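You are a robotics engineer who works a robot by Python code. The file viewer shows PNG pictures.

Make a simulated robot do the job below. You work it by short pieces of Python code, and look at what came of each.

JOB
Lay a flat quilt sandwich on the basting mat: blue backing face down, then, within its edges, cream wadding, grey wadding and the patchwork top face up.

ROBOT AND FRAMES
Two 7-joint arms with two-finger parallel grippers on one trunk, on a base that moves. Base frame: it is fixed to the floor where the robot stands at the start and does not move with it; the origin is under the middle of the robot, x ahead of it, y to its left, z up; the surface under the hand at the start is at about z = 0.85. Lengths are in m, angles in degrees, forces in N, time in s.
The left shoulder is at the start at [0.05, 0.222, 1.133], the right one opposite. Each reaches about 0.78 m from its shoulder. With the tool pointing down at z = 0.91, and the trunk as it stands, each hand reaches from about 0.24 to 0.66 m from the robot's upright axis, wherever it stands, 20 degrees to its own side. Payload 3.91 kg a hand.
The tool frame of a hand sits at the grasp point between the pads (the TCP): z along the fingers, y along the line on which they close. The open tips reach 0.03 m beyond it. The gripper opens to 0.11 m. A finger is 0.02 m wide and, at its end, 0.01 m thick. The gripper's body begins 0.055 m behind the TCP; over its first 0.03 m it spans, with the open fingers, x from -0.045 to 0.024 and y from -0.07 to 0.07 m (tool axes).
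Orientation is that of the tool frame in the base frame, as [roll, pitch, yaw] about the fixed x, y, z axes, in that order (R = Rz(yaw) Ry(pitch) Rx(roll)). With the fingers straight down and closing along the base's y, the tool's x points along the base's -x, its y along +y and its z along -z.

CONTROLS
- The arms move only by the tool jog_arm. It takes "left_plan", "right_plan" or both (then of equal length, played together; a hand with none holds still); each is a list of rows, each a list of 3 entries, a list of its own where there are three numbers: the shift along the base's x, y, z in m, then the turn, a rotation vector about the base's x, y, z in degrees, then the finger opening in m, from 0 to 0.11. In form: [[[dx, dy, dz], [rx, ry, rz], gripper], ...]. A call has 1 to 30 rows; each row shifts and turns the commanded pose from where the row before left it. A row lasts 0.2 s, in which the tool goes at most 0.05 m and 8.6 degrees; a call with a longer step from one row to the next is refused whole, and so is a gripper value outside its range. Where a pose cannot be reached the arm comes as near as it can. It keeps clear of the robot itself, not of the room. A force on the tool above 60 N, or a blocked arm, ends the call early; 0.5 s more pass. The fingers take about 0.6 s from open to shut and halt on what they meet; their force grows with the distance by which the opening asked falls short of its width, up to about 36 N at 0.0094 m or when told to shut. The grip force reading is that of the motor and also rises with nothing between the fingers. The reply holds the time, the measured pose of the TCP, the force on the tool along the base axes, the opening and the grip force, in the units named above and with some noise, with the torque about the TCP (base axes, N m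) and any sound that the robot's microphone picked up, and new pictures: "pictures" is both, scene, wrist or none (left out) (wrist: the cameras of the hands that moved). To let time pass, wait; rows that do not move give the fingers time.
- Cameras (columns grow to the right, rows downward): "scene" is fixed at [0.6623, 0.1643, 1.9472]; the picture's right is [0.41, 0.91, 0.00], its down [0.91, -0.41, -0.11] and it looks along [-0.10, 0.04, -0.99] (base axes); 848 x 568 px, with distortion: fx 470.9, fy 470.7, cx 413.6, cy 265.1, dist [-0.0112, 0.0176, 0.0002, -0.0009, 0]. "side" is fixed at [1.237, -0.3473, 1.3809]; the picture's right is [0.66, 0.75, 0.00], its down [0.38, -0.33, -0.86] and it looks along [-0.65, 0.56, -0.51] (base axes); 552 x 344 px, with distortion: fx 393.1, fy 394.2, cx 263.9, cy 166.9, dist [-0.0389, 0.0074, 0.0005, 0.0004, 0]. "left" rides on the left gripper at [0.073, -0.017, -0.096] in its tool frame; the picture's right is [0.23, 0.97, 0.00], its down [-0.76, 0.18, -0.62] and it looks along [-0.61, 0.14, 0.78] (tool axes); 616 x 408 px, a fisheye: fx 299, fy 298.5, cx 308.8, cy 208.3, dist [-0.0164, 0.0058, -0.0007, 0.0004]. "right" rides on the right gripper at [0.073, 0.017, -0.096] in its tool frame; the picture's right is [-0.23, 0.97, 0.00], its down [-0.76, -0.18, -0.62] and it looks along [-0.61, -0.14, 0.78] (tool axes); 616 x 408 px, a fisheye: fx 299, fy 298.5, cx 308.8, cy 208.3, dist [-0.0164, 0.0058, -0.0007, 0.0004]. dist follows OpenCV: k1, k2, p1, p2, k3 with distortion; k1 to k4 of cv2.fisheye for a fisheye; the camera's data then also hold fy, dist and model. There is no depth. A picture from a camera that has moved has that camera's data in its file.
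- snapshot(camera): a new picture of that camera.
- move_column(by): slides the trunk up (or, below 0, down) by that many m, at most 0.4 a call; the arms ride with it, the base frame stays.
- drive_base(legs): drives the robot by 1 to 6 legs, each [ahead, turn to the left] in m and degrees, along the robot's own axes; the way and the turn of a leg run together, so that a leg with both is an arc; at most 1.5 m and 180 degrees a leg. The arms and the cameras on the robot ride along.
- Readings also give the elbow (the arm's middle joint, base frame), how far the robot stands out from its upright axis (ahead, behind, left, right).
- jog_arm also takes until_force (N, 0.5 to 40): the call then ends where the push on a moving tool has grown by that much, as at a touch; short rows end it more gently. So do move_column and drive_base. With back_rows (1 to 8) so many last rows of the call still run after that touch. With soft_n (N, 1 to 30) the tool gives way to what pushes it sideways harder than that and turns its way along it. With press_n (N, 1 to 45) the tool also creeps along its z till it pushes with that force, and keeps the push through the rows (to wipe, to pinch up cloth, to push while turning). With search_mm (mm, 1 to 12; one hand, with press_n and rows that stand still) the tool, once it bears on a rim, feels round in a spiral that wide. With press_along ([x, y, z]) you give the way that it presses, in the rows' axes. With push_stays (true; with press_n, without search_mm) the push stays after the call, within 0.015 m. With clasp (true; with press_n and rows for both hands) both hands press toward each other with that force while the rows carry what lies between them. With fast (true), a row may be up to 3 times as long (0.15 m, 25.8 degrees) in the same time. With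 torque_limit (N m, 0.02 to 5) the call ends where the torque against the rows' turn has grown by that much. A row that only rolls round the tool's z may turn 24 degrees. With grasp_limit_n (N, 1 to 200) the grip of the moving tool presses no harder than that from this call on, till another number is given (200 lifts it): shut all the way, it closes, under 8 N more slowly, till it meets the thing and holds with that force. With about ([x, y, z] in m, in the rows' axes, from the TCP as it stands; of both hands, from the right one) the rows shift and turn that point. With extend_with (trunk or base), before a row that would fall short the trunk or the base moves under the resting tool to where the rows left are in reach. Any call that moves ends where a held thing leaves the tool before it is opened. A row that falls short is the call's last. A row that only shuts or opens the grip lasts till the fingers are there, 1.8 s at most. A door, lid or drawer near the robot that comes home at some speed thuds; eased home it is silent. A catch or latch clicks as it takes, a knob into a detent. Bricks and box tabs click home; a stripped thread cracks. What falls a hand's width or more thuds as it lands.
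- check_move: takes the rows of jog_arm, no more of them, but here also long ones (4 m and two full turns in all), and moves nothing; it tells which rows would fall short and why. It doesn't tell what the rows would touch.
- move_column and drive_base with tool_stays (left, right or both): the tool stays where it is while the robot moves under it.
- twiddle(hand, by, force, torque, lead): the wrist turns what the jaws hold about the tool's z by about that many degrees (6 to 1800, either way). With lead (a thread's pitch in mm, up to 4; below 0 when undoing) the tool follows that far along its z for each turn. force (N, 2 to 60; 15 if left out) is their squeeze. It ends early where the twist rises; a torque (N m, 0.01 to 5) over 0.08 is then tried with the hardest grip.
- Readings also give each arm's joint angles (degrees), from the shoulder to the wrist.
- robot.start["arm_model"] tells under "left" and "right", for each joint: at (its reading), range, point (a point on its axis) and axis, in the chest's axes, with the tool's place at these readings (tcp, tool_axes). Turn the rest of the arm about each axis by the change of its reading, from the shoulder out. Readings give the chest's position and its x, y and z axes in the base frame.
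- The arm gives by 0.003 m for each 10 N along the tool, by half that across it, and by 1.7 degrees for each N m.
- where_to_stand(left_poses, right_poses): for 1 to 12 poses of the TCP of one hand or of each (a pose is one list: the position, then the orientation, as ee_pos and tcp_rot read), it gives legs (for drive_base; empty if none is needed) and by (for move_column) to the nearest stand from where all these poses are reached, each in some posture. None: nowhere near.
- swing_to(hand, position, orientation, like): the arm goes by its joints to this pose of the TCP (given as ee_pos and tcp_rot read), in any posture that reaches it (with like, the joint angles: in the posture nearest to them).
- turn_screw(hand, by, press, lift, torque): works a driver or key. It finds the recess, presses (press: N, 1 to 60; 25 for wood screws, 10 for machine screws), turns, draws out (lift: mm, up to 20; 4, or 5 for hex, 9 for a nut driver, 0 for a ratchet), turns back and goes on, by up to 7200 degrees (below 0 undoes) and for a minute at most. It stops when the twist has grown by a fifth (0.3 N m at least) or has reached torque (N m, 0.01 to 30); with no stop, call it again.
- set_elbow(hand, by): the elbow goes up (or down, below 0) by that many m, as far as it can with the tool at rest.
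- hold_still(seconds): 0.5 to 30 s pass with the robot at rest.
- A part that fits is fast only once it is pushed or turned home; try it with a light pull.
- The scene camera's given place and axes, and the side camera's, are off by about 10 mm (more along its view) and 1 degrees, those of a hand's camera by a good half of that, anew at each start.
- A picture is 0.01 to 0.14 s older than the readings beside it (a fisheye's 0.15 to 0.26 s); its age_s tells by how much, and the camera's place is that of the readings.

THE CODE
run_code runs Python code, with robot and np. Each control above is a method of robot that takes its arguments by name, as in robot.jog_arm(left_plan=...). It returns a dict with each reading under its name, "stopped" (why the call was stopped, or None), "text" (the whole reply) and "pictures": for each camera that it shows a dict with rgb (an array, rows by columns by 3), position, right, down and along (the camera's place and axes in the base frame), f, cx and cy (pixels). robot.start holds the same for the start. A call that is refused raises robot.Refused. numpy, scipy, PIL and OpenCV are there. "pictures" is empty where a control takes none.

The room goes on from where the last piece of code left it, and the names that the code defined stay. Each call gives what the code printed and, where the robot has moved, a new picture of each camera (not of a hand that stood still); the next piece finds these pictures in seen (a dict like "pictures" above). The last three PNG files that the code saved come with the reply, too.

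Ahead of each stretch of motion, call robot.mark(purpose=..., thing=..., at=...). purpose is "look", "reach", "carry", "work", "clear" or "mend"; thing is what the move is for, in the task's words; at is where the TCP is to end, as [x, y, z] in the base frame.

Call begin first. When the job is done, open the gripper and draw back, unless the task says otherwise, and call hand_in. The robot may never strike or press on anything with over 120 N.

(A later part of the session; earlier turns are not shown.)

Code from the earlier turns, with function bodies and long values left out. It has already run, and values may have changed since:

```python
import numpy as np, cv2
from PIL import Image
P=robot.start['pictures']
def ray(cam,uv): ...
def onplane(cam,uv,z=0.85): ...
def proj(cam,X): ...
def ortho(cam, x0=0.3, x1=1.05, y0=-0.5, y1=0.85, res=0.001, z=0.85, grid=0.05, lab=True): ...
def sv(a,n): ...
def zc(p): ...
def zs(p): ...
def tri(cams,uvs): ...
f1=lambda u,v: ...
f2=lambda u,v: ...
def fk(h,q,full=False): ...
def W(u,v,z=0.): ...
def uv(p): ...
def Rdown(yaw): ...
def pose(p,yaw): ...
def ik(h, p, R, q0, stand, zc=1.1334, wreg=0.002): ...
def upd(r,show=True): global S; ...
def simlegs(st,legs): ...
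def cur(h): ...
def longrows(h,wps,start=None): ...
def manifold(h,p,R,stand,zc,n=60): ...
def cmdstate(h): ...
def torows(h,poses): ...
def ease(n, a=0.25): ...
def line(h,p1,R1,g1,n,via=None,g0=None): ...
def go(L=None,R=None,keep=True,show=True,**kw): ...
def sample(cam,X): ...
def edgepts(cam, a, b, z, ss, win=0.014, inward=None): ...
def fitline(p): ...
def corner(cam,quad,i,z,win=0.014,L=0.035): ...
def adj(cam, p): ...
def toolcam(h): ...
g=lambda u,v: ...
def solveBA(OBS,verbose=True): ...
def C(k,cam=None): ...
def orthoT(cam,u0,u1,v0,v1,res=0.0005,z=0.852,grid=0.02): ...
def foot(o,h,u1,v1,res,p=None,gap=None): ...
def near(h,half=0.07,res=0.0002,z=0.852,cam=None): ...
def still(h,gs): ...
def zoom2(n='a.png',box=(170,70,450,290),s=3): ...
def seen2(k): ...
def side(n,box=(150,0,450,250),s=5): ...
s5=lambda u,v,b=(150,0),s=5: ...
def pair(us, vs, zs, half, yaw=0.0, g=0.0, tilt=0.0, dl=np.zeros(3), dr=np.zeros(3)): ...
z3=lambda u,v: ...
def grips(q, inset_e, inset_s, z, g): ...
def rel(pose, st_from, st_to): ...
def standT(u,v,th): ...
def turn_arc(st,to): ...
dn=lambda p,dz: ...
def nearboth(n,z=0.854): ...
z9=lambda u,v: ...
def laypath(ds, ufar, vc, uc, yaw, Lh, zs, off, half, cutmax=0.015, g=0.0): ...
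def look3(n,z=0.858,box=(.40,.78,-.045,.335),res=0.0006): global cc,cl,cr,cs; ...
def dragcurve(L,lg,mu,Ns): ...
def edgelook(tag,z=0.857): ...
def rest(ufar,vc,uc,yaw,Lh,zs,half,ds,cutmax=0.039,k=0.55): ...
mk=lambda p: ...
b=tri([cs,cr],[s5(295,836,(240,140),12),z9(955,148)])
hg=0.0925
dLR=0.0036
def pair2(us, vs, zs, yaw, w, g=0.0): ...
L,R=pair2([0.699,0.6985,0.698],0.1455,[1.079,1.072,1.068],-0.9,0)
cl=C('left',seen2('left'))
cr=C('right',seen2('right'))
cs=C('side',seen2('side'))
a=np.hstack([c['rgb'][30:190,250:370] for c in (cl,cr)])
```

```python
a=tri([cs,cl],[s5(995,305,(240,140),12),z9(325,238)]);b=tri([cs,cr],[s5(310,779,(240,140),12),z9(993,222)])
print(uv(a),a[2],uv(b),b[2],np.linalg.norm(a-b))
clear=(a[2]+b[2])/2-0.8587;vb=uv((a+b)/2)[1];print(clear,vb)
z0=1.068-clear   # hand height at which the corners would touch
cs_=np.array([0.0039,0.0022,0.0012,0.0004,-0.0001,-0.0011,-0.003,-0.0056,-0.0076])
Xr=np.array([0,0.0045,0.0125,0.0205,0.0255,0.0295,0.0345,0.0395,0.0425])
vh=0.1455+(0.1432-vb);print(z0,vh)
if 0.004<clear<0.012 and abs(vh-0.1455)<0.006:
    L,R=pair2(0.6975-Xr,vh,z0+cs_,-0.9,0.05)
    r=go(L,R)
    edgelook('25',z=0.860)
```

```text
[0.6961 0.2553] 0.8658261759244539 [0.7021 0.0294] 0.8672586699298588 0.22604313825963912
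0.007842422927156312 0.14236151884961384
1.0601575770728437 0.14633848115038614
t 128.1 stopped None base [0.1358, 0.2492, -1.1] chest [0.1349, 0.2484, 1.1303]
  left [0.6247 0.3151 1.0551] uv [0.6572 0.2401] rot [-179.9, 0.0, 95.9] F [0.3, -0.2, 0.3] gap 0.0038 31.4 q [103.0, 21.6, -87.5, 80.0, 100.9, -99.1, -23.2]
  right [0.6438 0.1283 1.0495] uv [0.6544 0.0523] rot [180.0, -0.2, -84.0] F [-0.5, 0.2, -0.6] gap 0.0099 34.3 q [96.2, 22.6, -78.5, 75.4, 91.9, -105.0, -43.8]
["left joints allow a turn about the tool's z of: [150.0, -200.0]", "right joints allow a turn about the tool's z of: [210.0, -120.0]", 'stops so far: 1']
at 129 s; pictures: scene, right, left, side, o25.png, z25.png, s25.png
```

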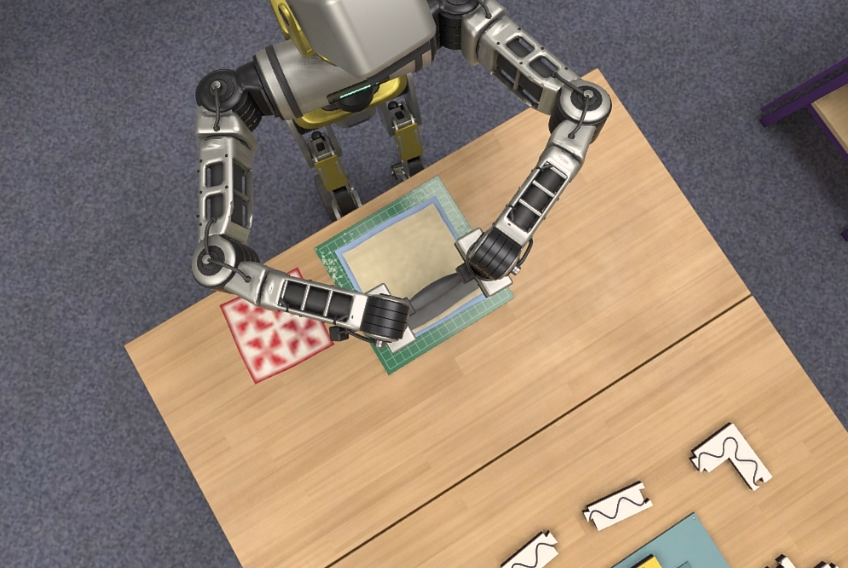

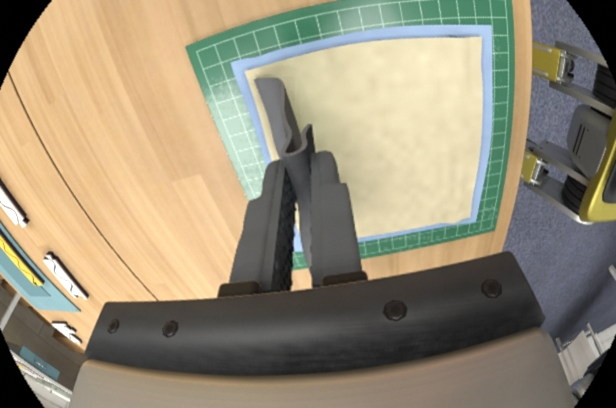

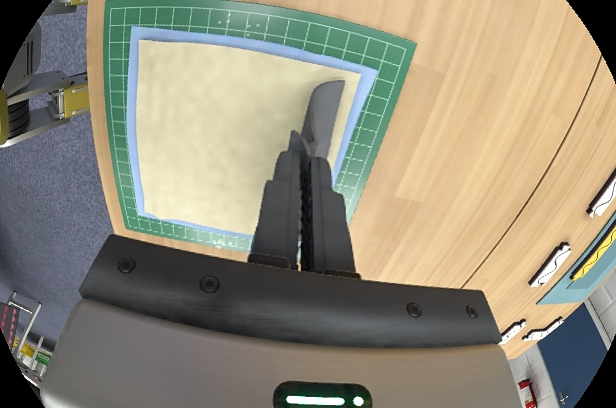

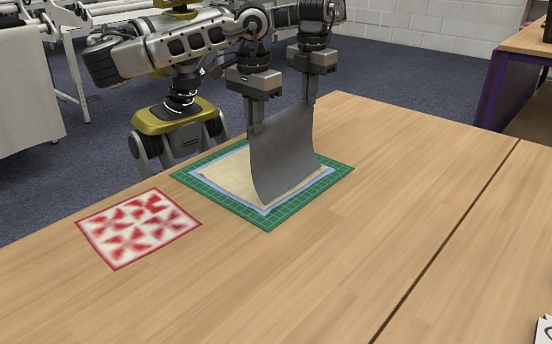

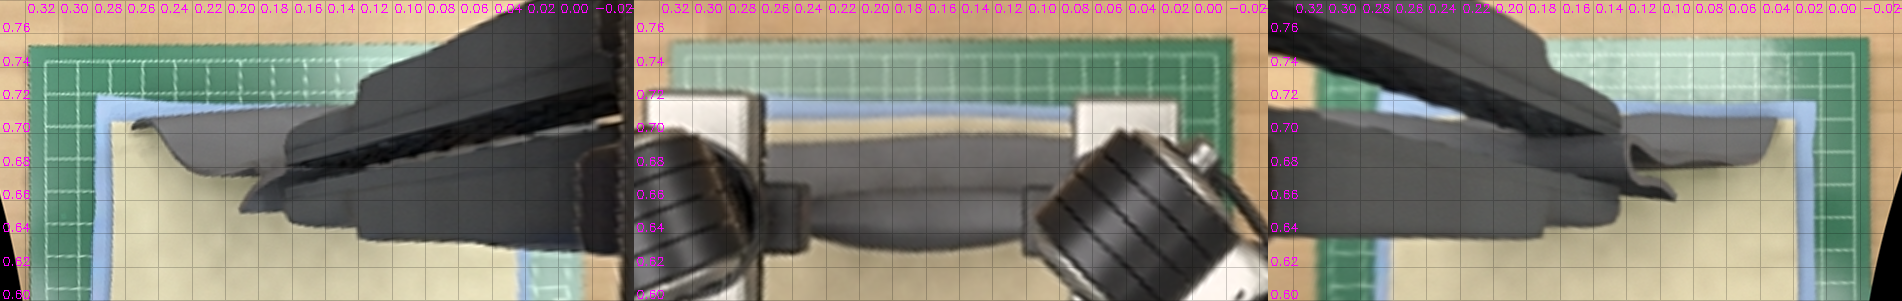

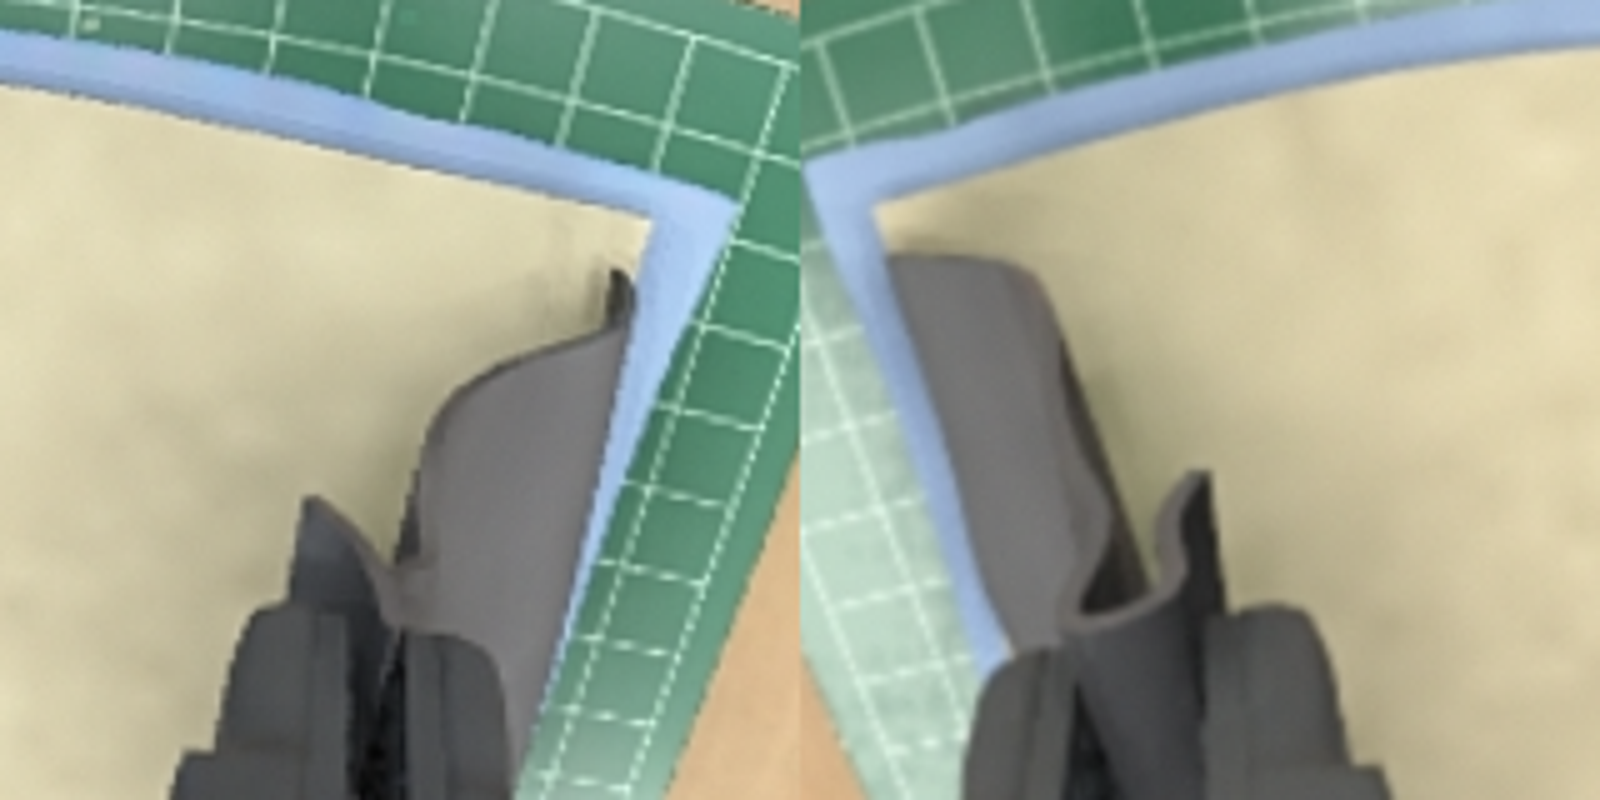

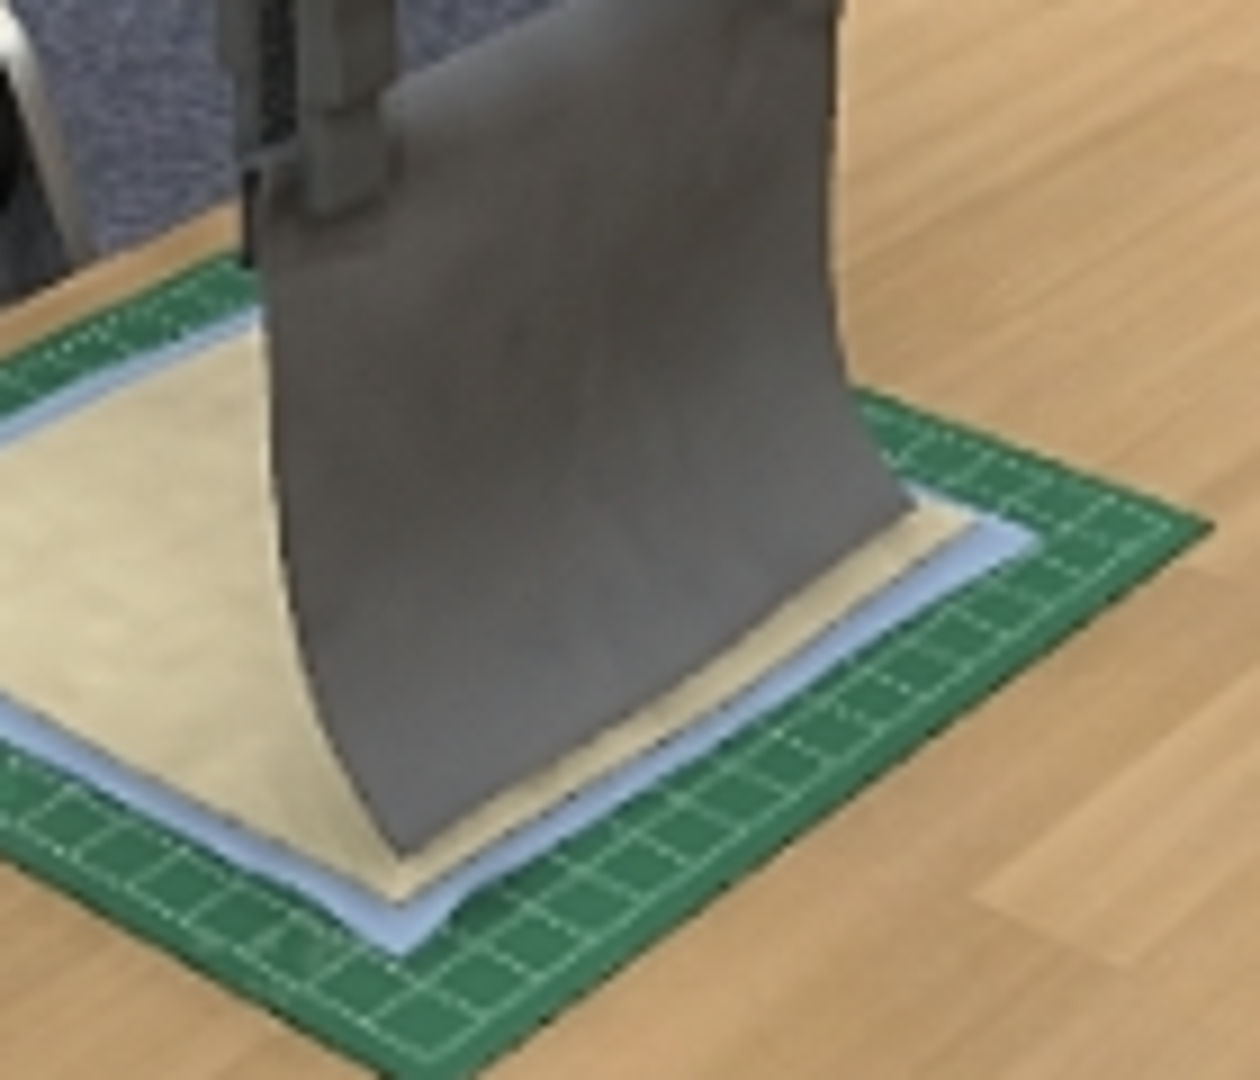

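```python
edgelook('26',z=0.8605)
```

```text
at 129 s; pictures: o26.png, z26.png, s26.png
```

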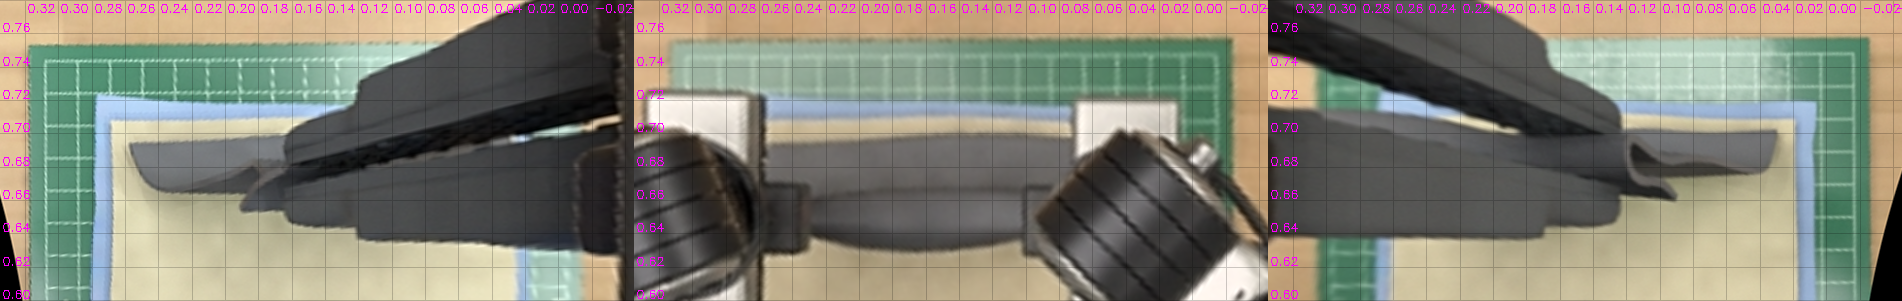

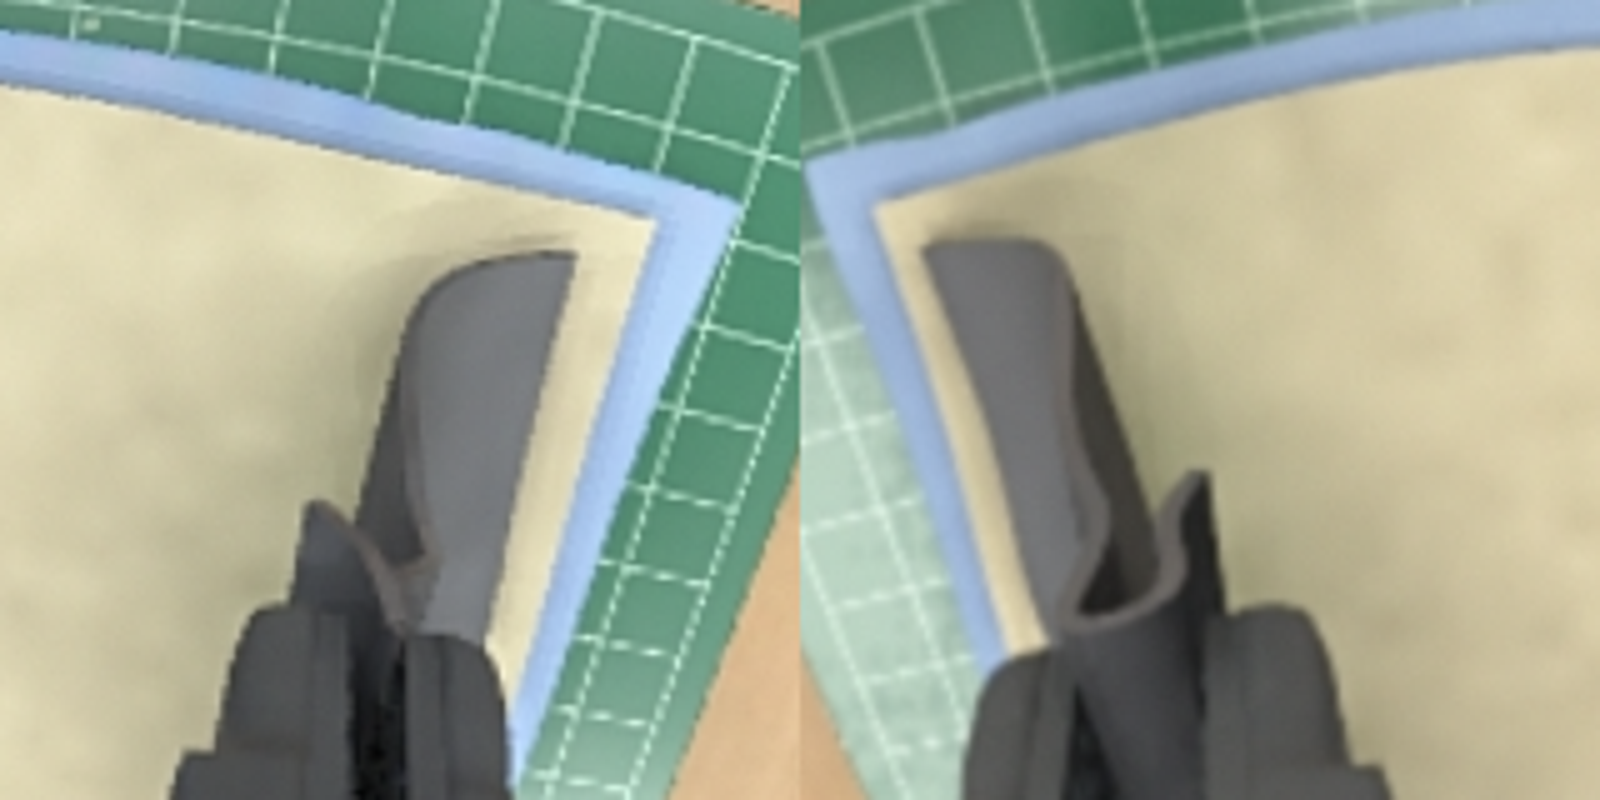

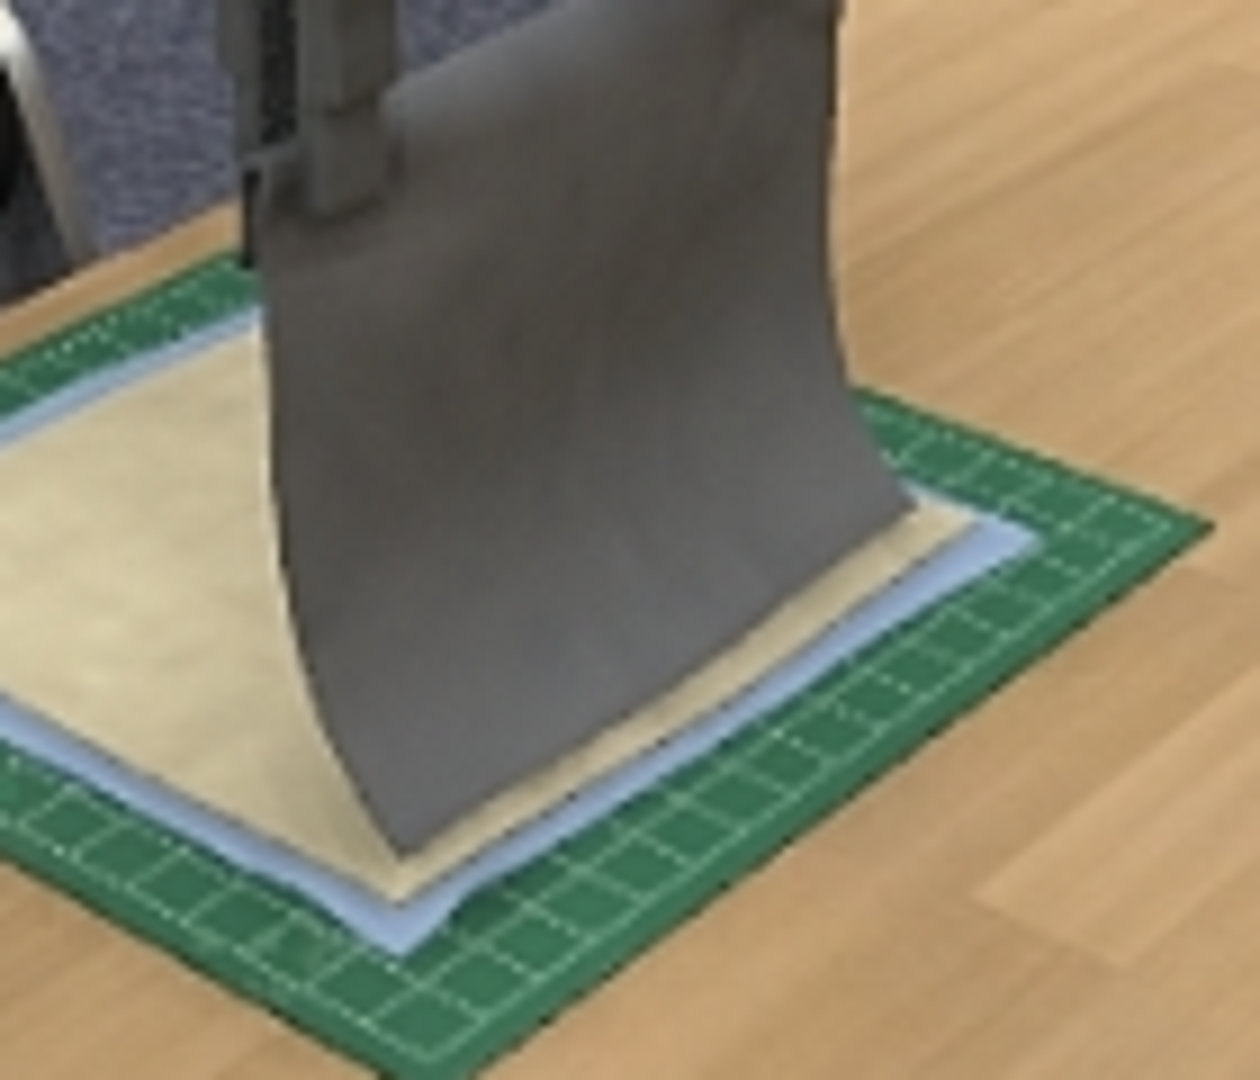

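```python
Lh=0.1715;zs=0.8587
ds=np.array([0.014,0.025,0.04,0.057,0.076,0.095,0.112,0.126,0.137,0.143,0.1445]);h=Lh-ds
cut=(0.033**-4+(0.55*h)**-4)**-0.25;cut[0]=0.034;cut[1]=0.032
u=0.696-ds-cut;w=np.clip(ds/0.125,0,1)**1.5
vv=np.interp(ds,[0,0.14],[0.1463,0.1472])
L,R=pair2(u,vv,zs+h+0.03,-0.5,w)
print(np.c_[u,zs+h+0.03].round(4).tolist())
r=go(L,R)
look3('o27.png',z=0.861);side('s27.png',(160,100,360,240),7);zoom2('z27.png',(150,40,470,290),3)
```

```text
[[0.648, 1.0462], [0.639, 1.0352], [0.6233, 1.0202], [0.6066, 1.0032], [0.5882, 0.9842], [0.5705, 0.9652], [0.5564, 0.9482], [0.5467, 0.9342], [0.5405, 0.9232], [0.5375, 0.9172], [0.5368, 0.9157]]
t 131.3 stopped None base [0.1358, 0.2492, -1.1] chest [0.1344, 0.2477, 1.1296]
  left [0.5027 0.3012 0.913 ] uv [0.5344 0.2405] rot [-179.8, 0.1, 96.6] F [0.9, -0.8, -0.8] gap 0.0038 31.0 q [91.9, 28.3, -97.0, 113.3, 89.2, -83.6, 2.8]
  right [0.5295 0.1158 0.9145] uv [0.5394 0.0532] rot [180.0, -0.2, -83.4] F [0.0, -1.0, -0.3] gap 0.0099 34.5 q [82.1, 38.1, -85.3, 111.2, 84.1, -92.3, -25.1]
["left joints allow a turn about the tool's z of: [170.0, -170.0]", "right joints allow a turn about the tool's z of: [200.0, -140.0]", 'stops so far: 1']
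at 131 s; pictures: scene, right, left, side, o27.png, s27.png, z27.png
```

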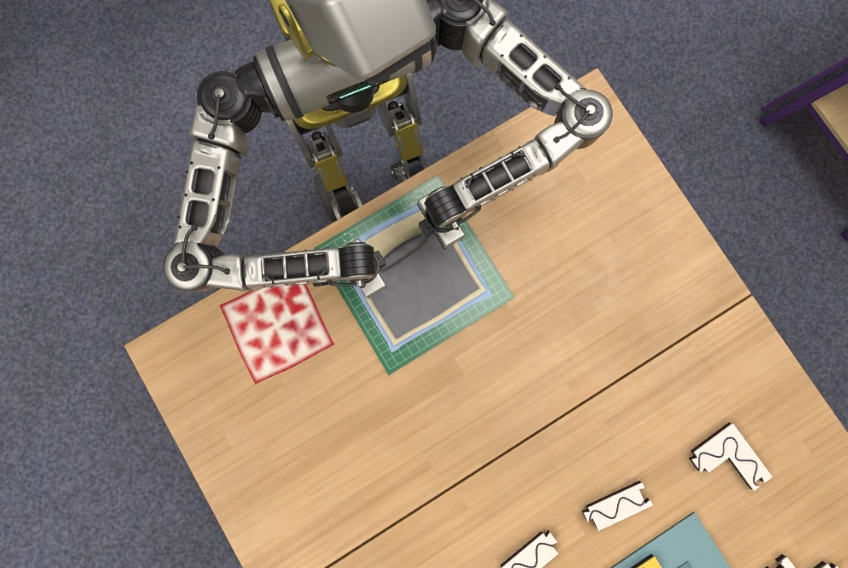

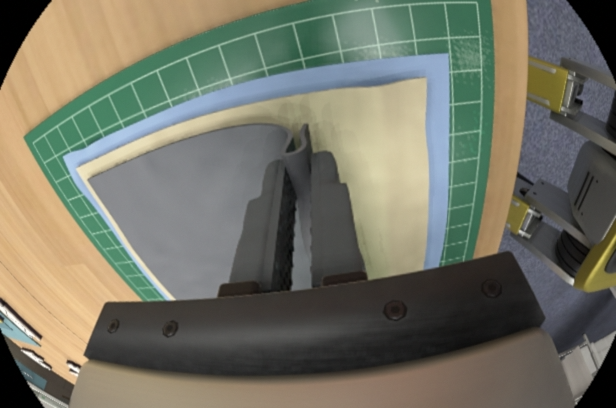

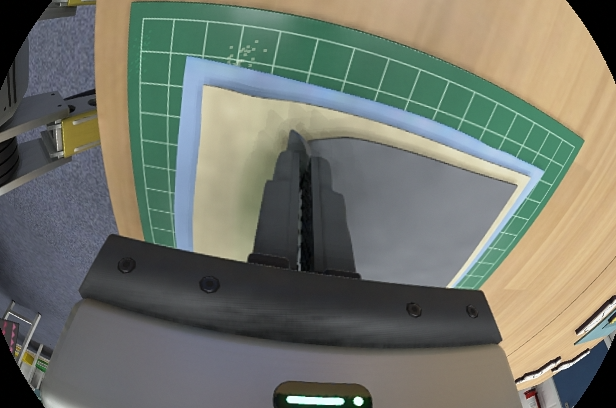

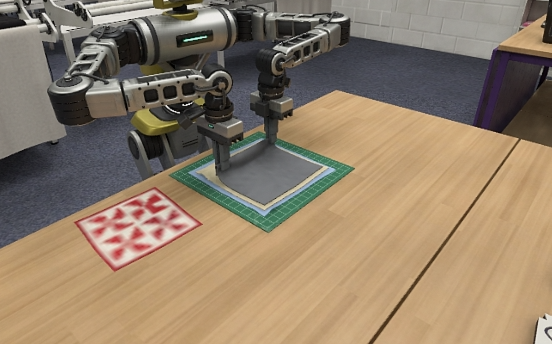

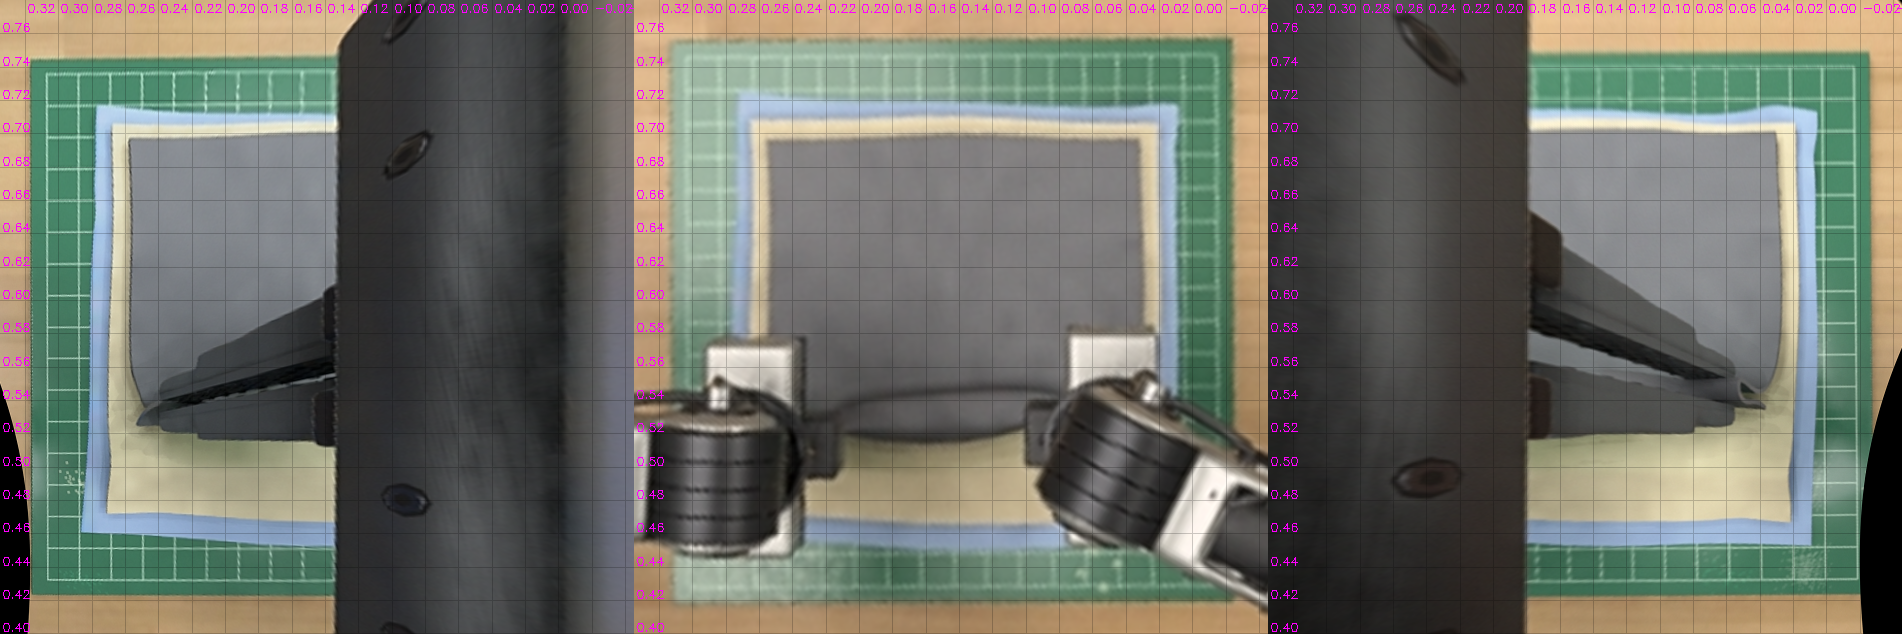

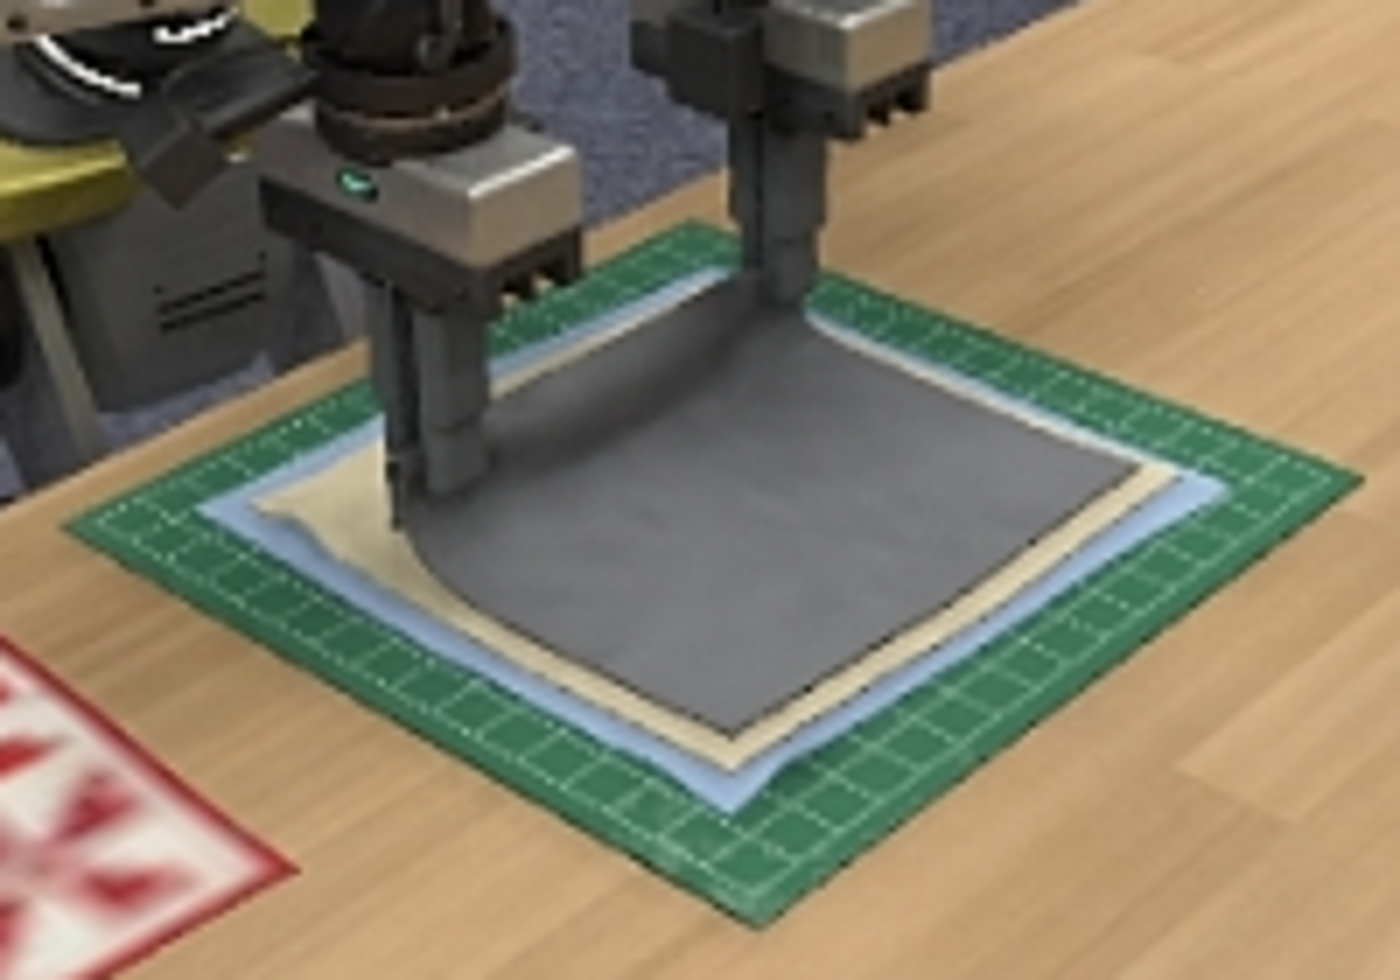

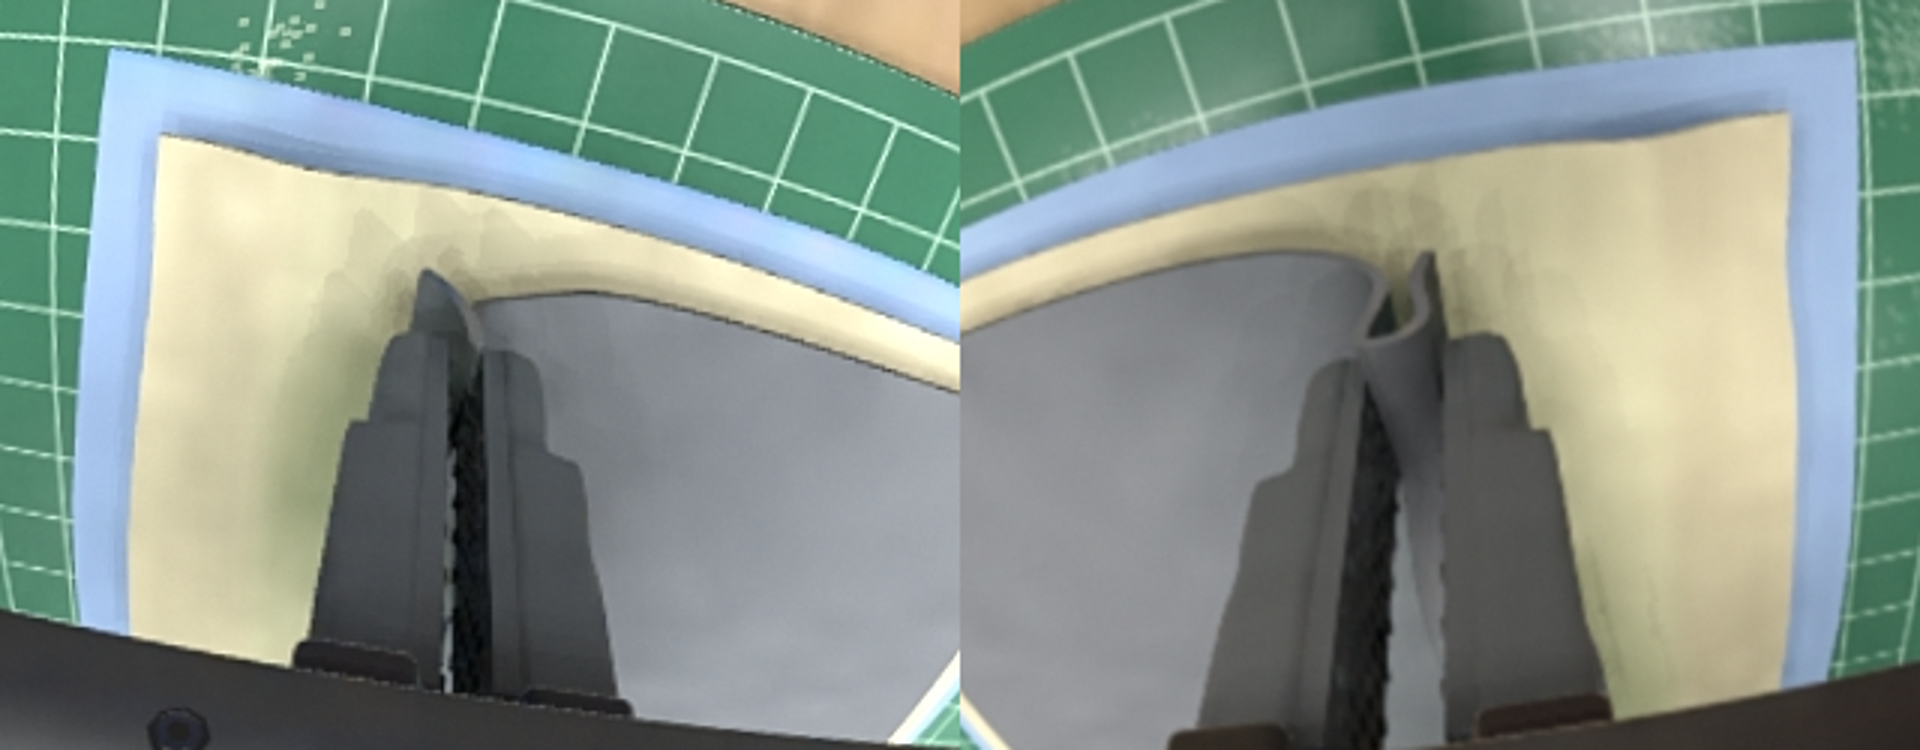

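```python
L,R=pair2([0.535,0.524,0.512,0.508],0.1472,[0.917,0.918,0.919,0.919],-0.5,[1,1,.5,0],g=[0.022,0.05,0.07,0.07])
robot.mark(purpose='clear',thing='grey wadding',at=L[-1][0].tolist())
r=go(L,R)
look3('o28.png',z=0.861);side('s28.png',(160,100,360,240),7);zoom2('z28.png',(150,40,470,290),3)
```

```text
t 132.5 stopped None base [0.1358, 0.2492, -1.1] chest [0.1344, 0.2476, 1.1296]
  left [0.4782 0.2983 0.9225] uv [0.5097 0.2405] rot [-179.9, 0.1, 96.2] F [0.4, 0.4, -0.1] gap 0.0699 0.1 q [92.6, 28.3, -96.1, 118.3, 89.7, -84.5, 7.4]
  right [0.4982 0.1111 0.9145] uv [0.5078 0.0522] rot [180.0, -0.2, -83.4] F [0.4, -0.2, 0.5] gap 0.0701 0.1 q [81.3, 41.3, -85.1, 119.4, 83.7, -92.6, -20.2]
["left joints allow a turn about the tool's z of: [180.0, -160.0]", "right joints allow a turn about the tool's z of: [190.0, -150.0]", 'stops so far: 1']
at 133 s; pictures: scene, right, left, side, o28.png, s28.png, z28.png
```

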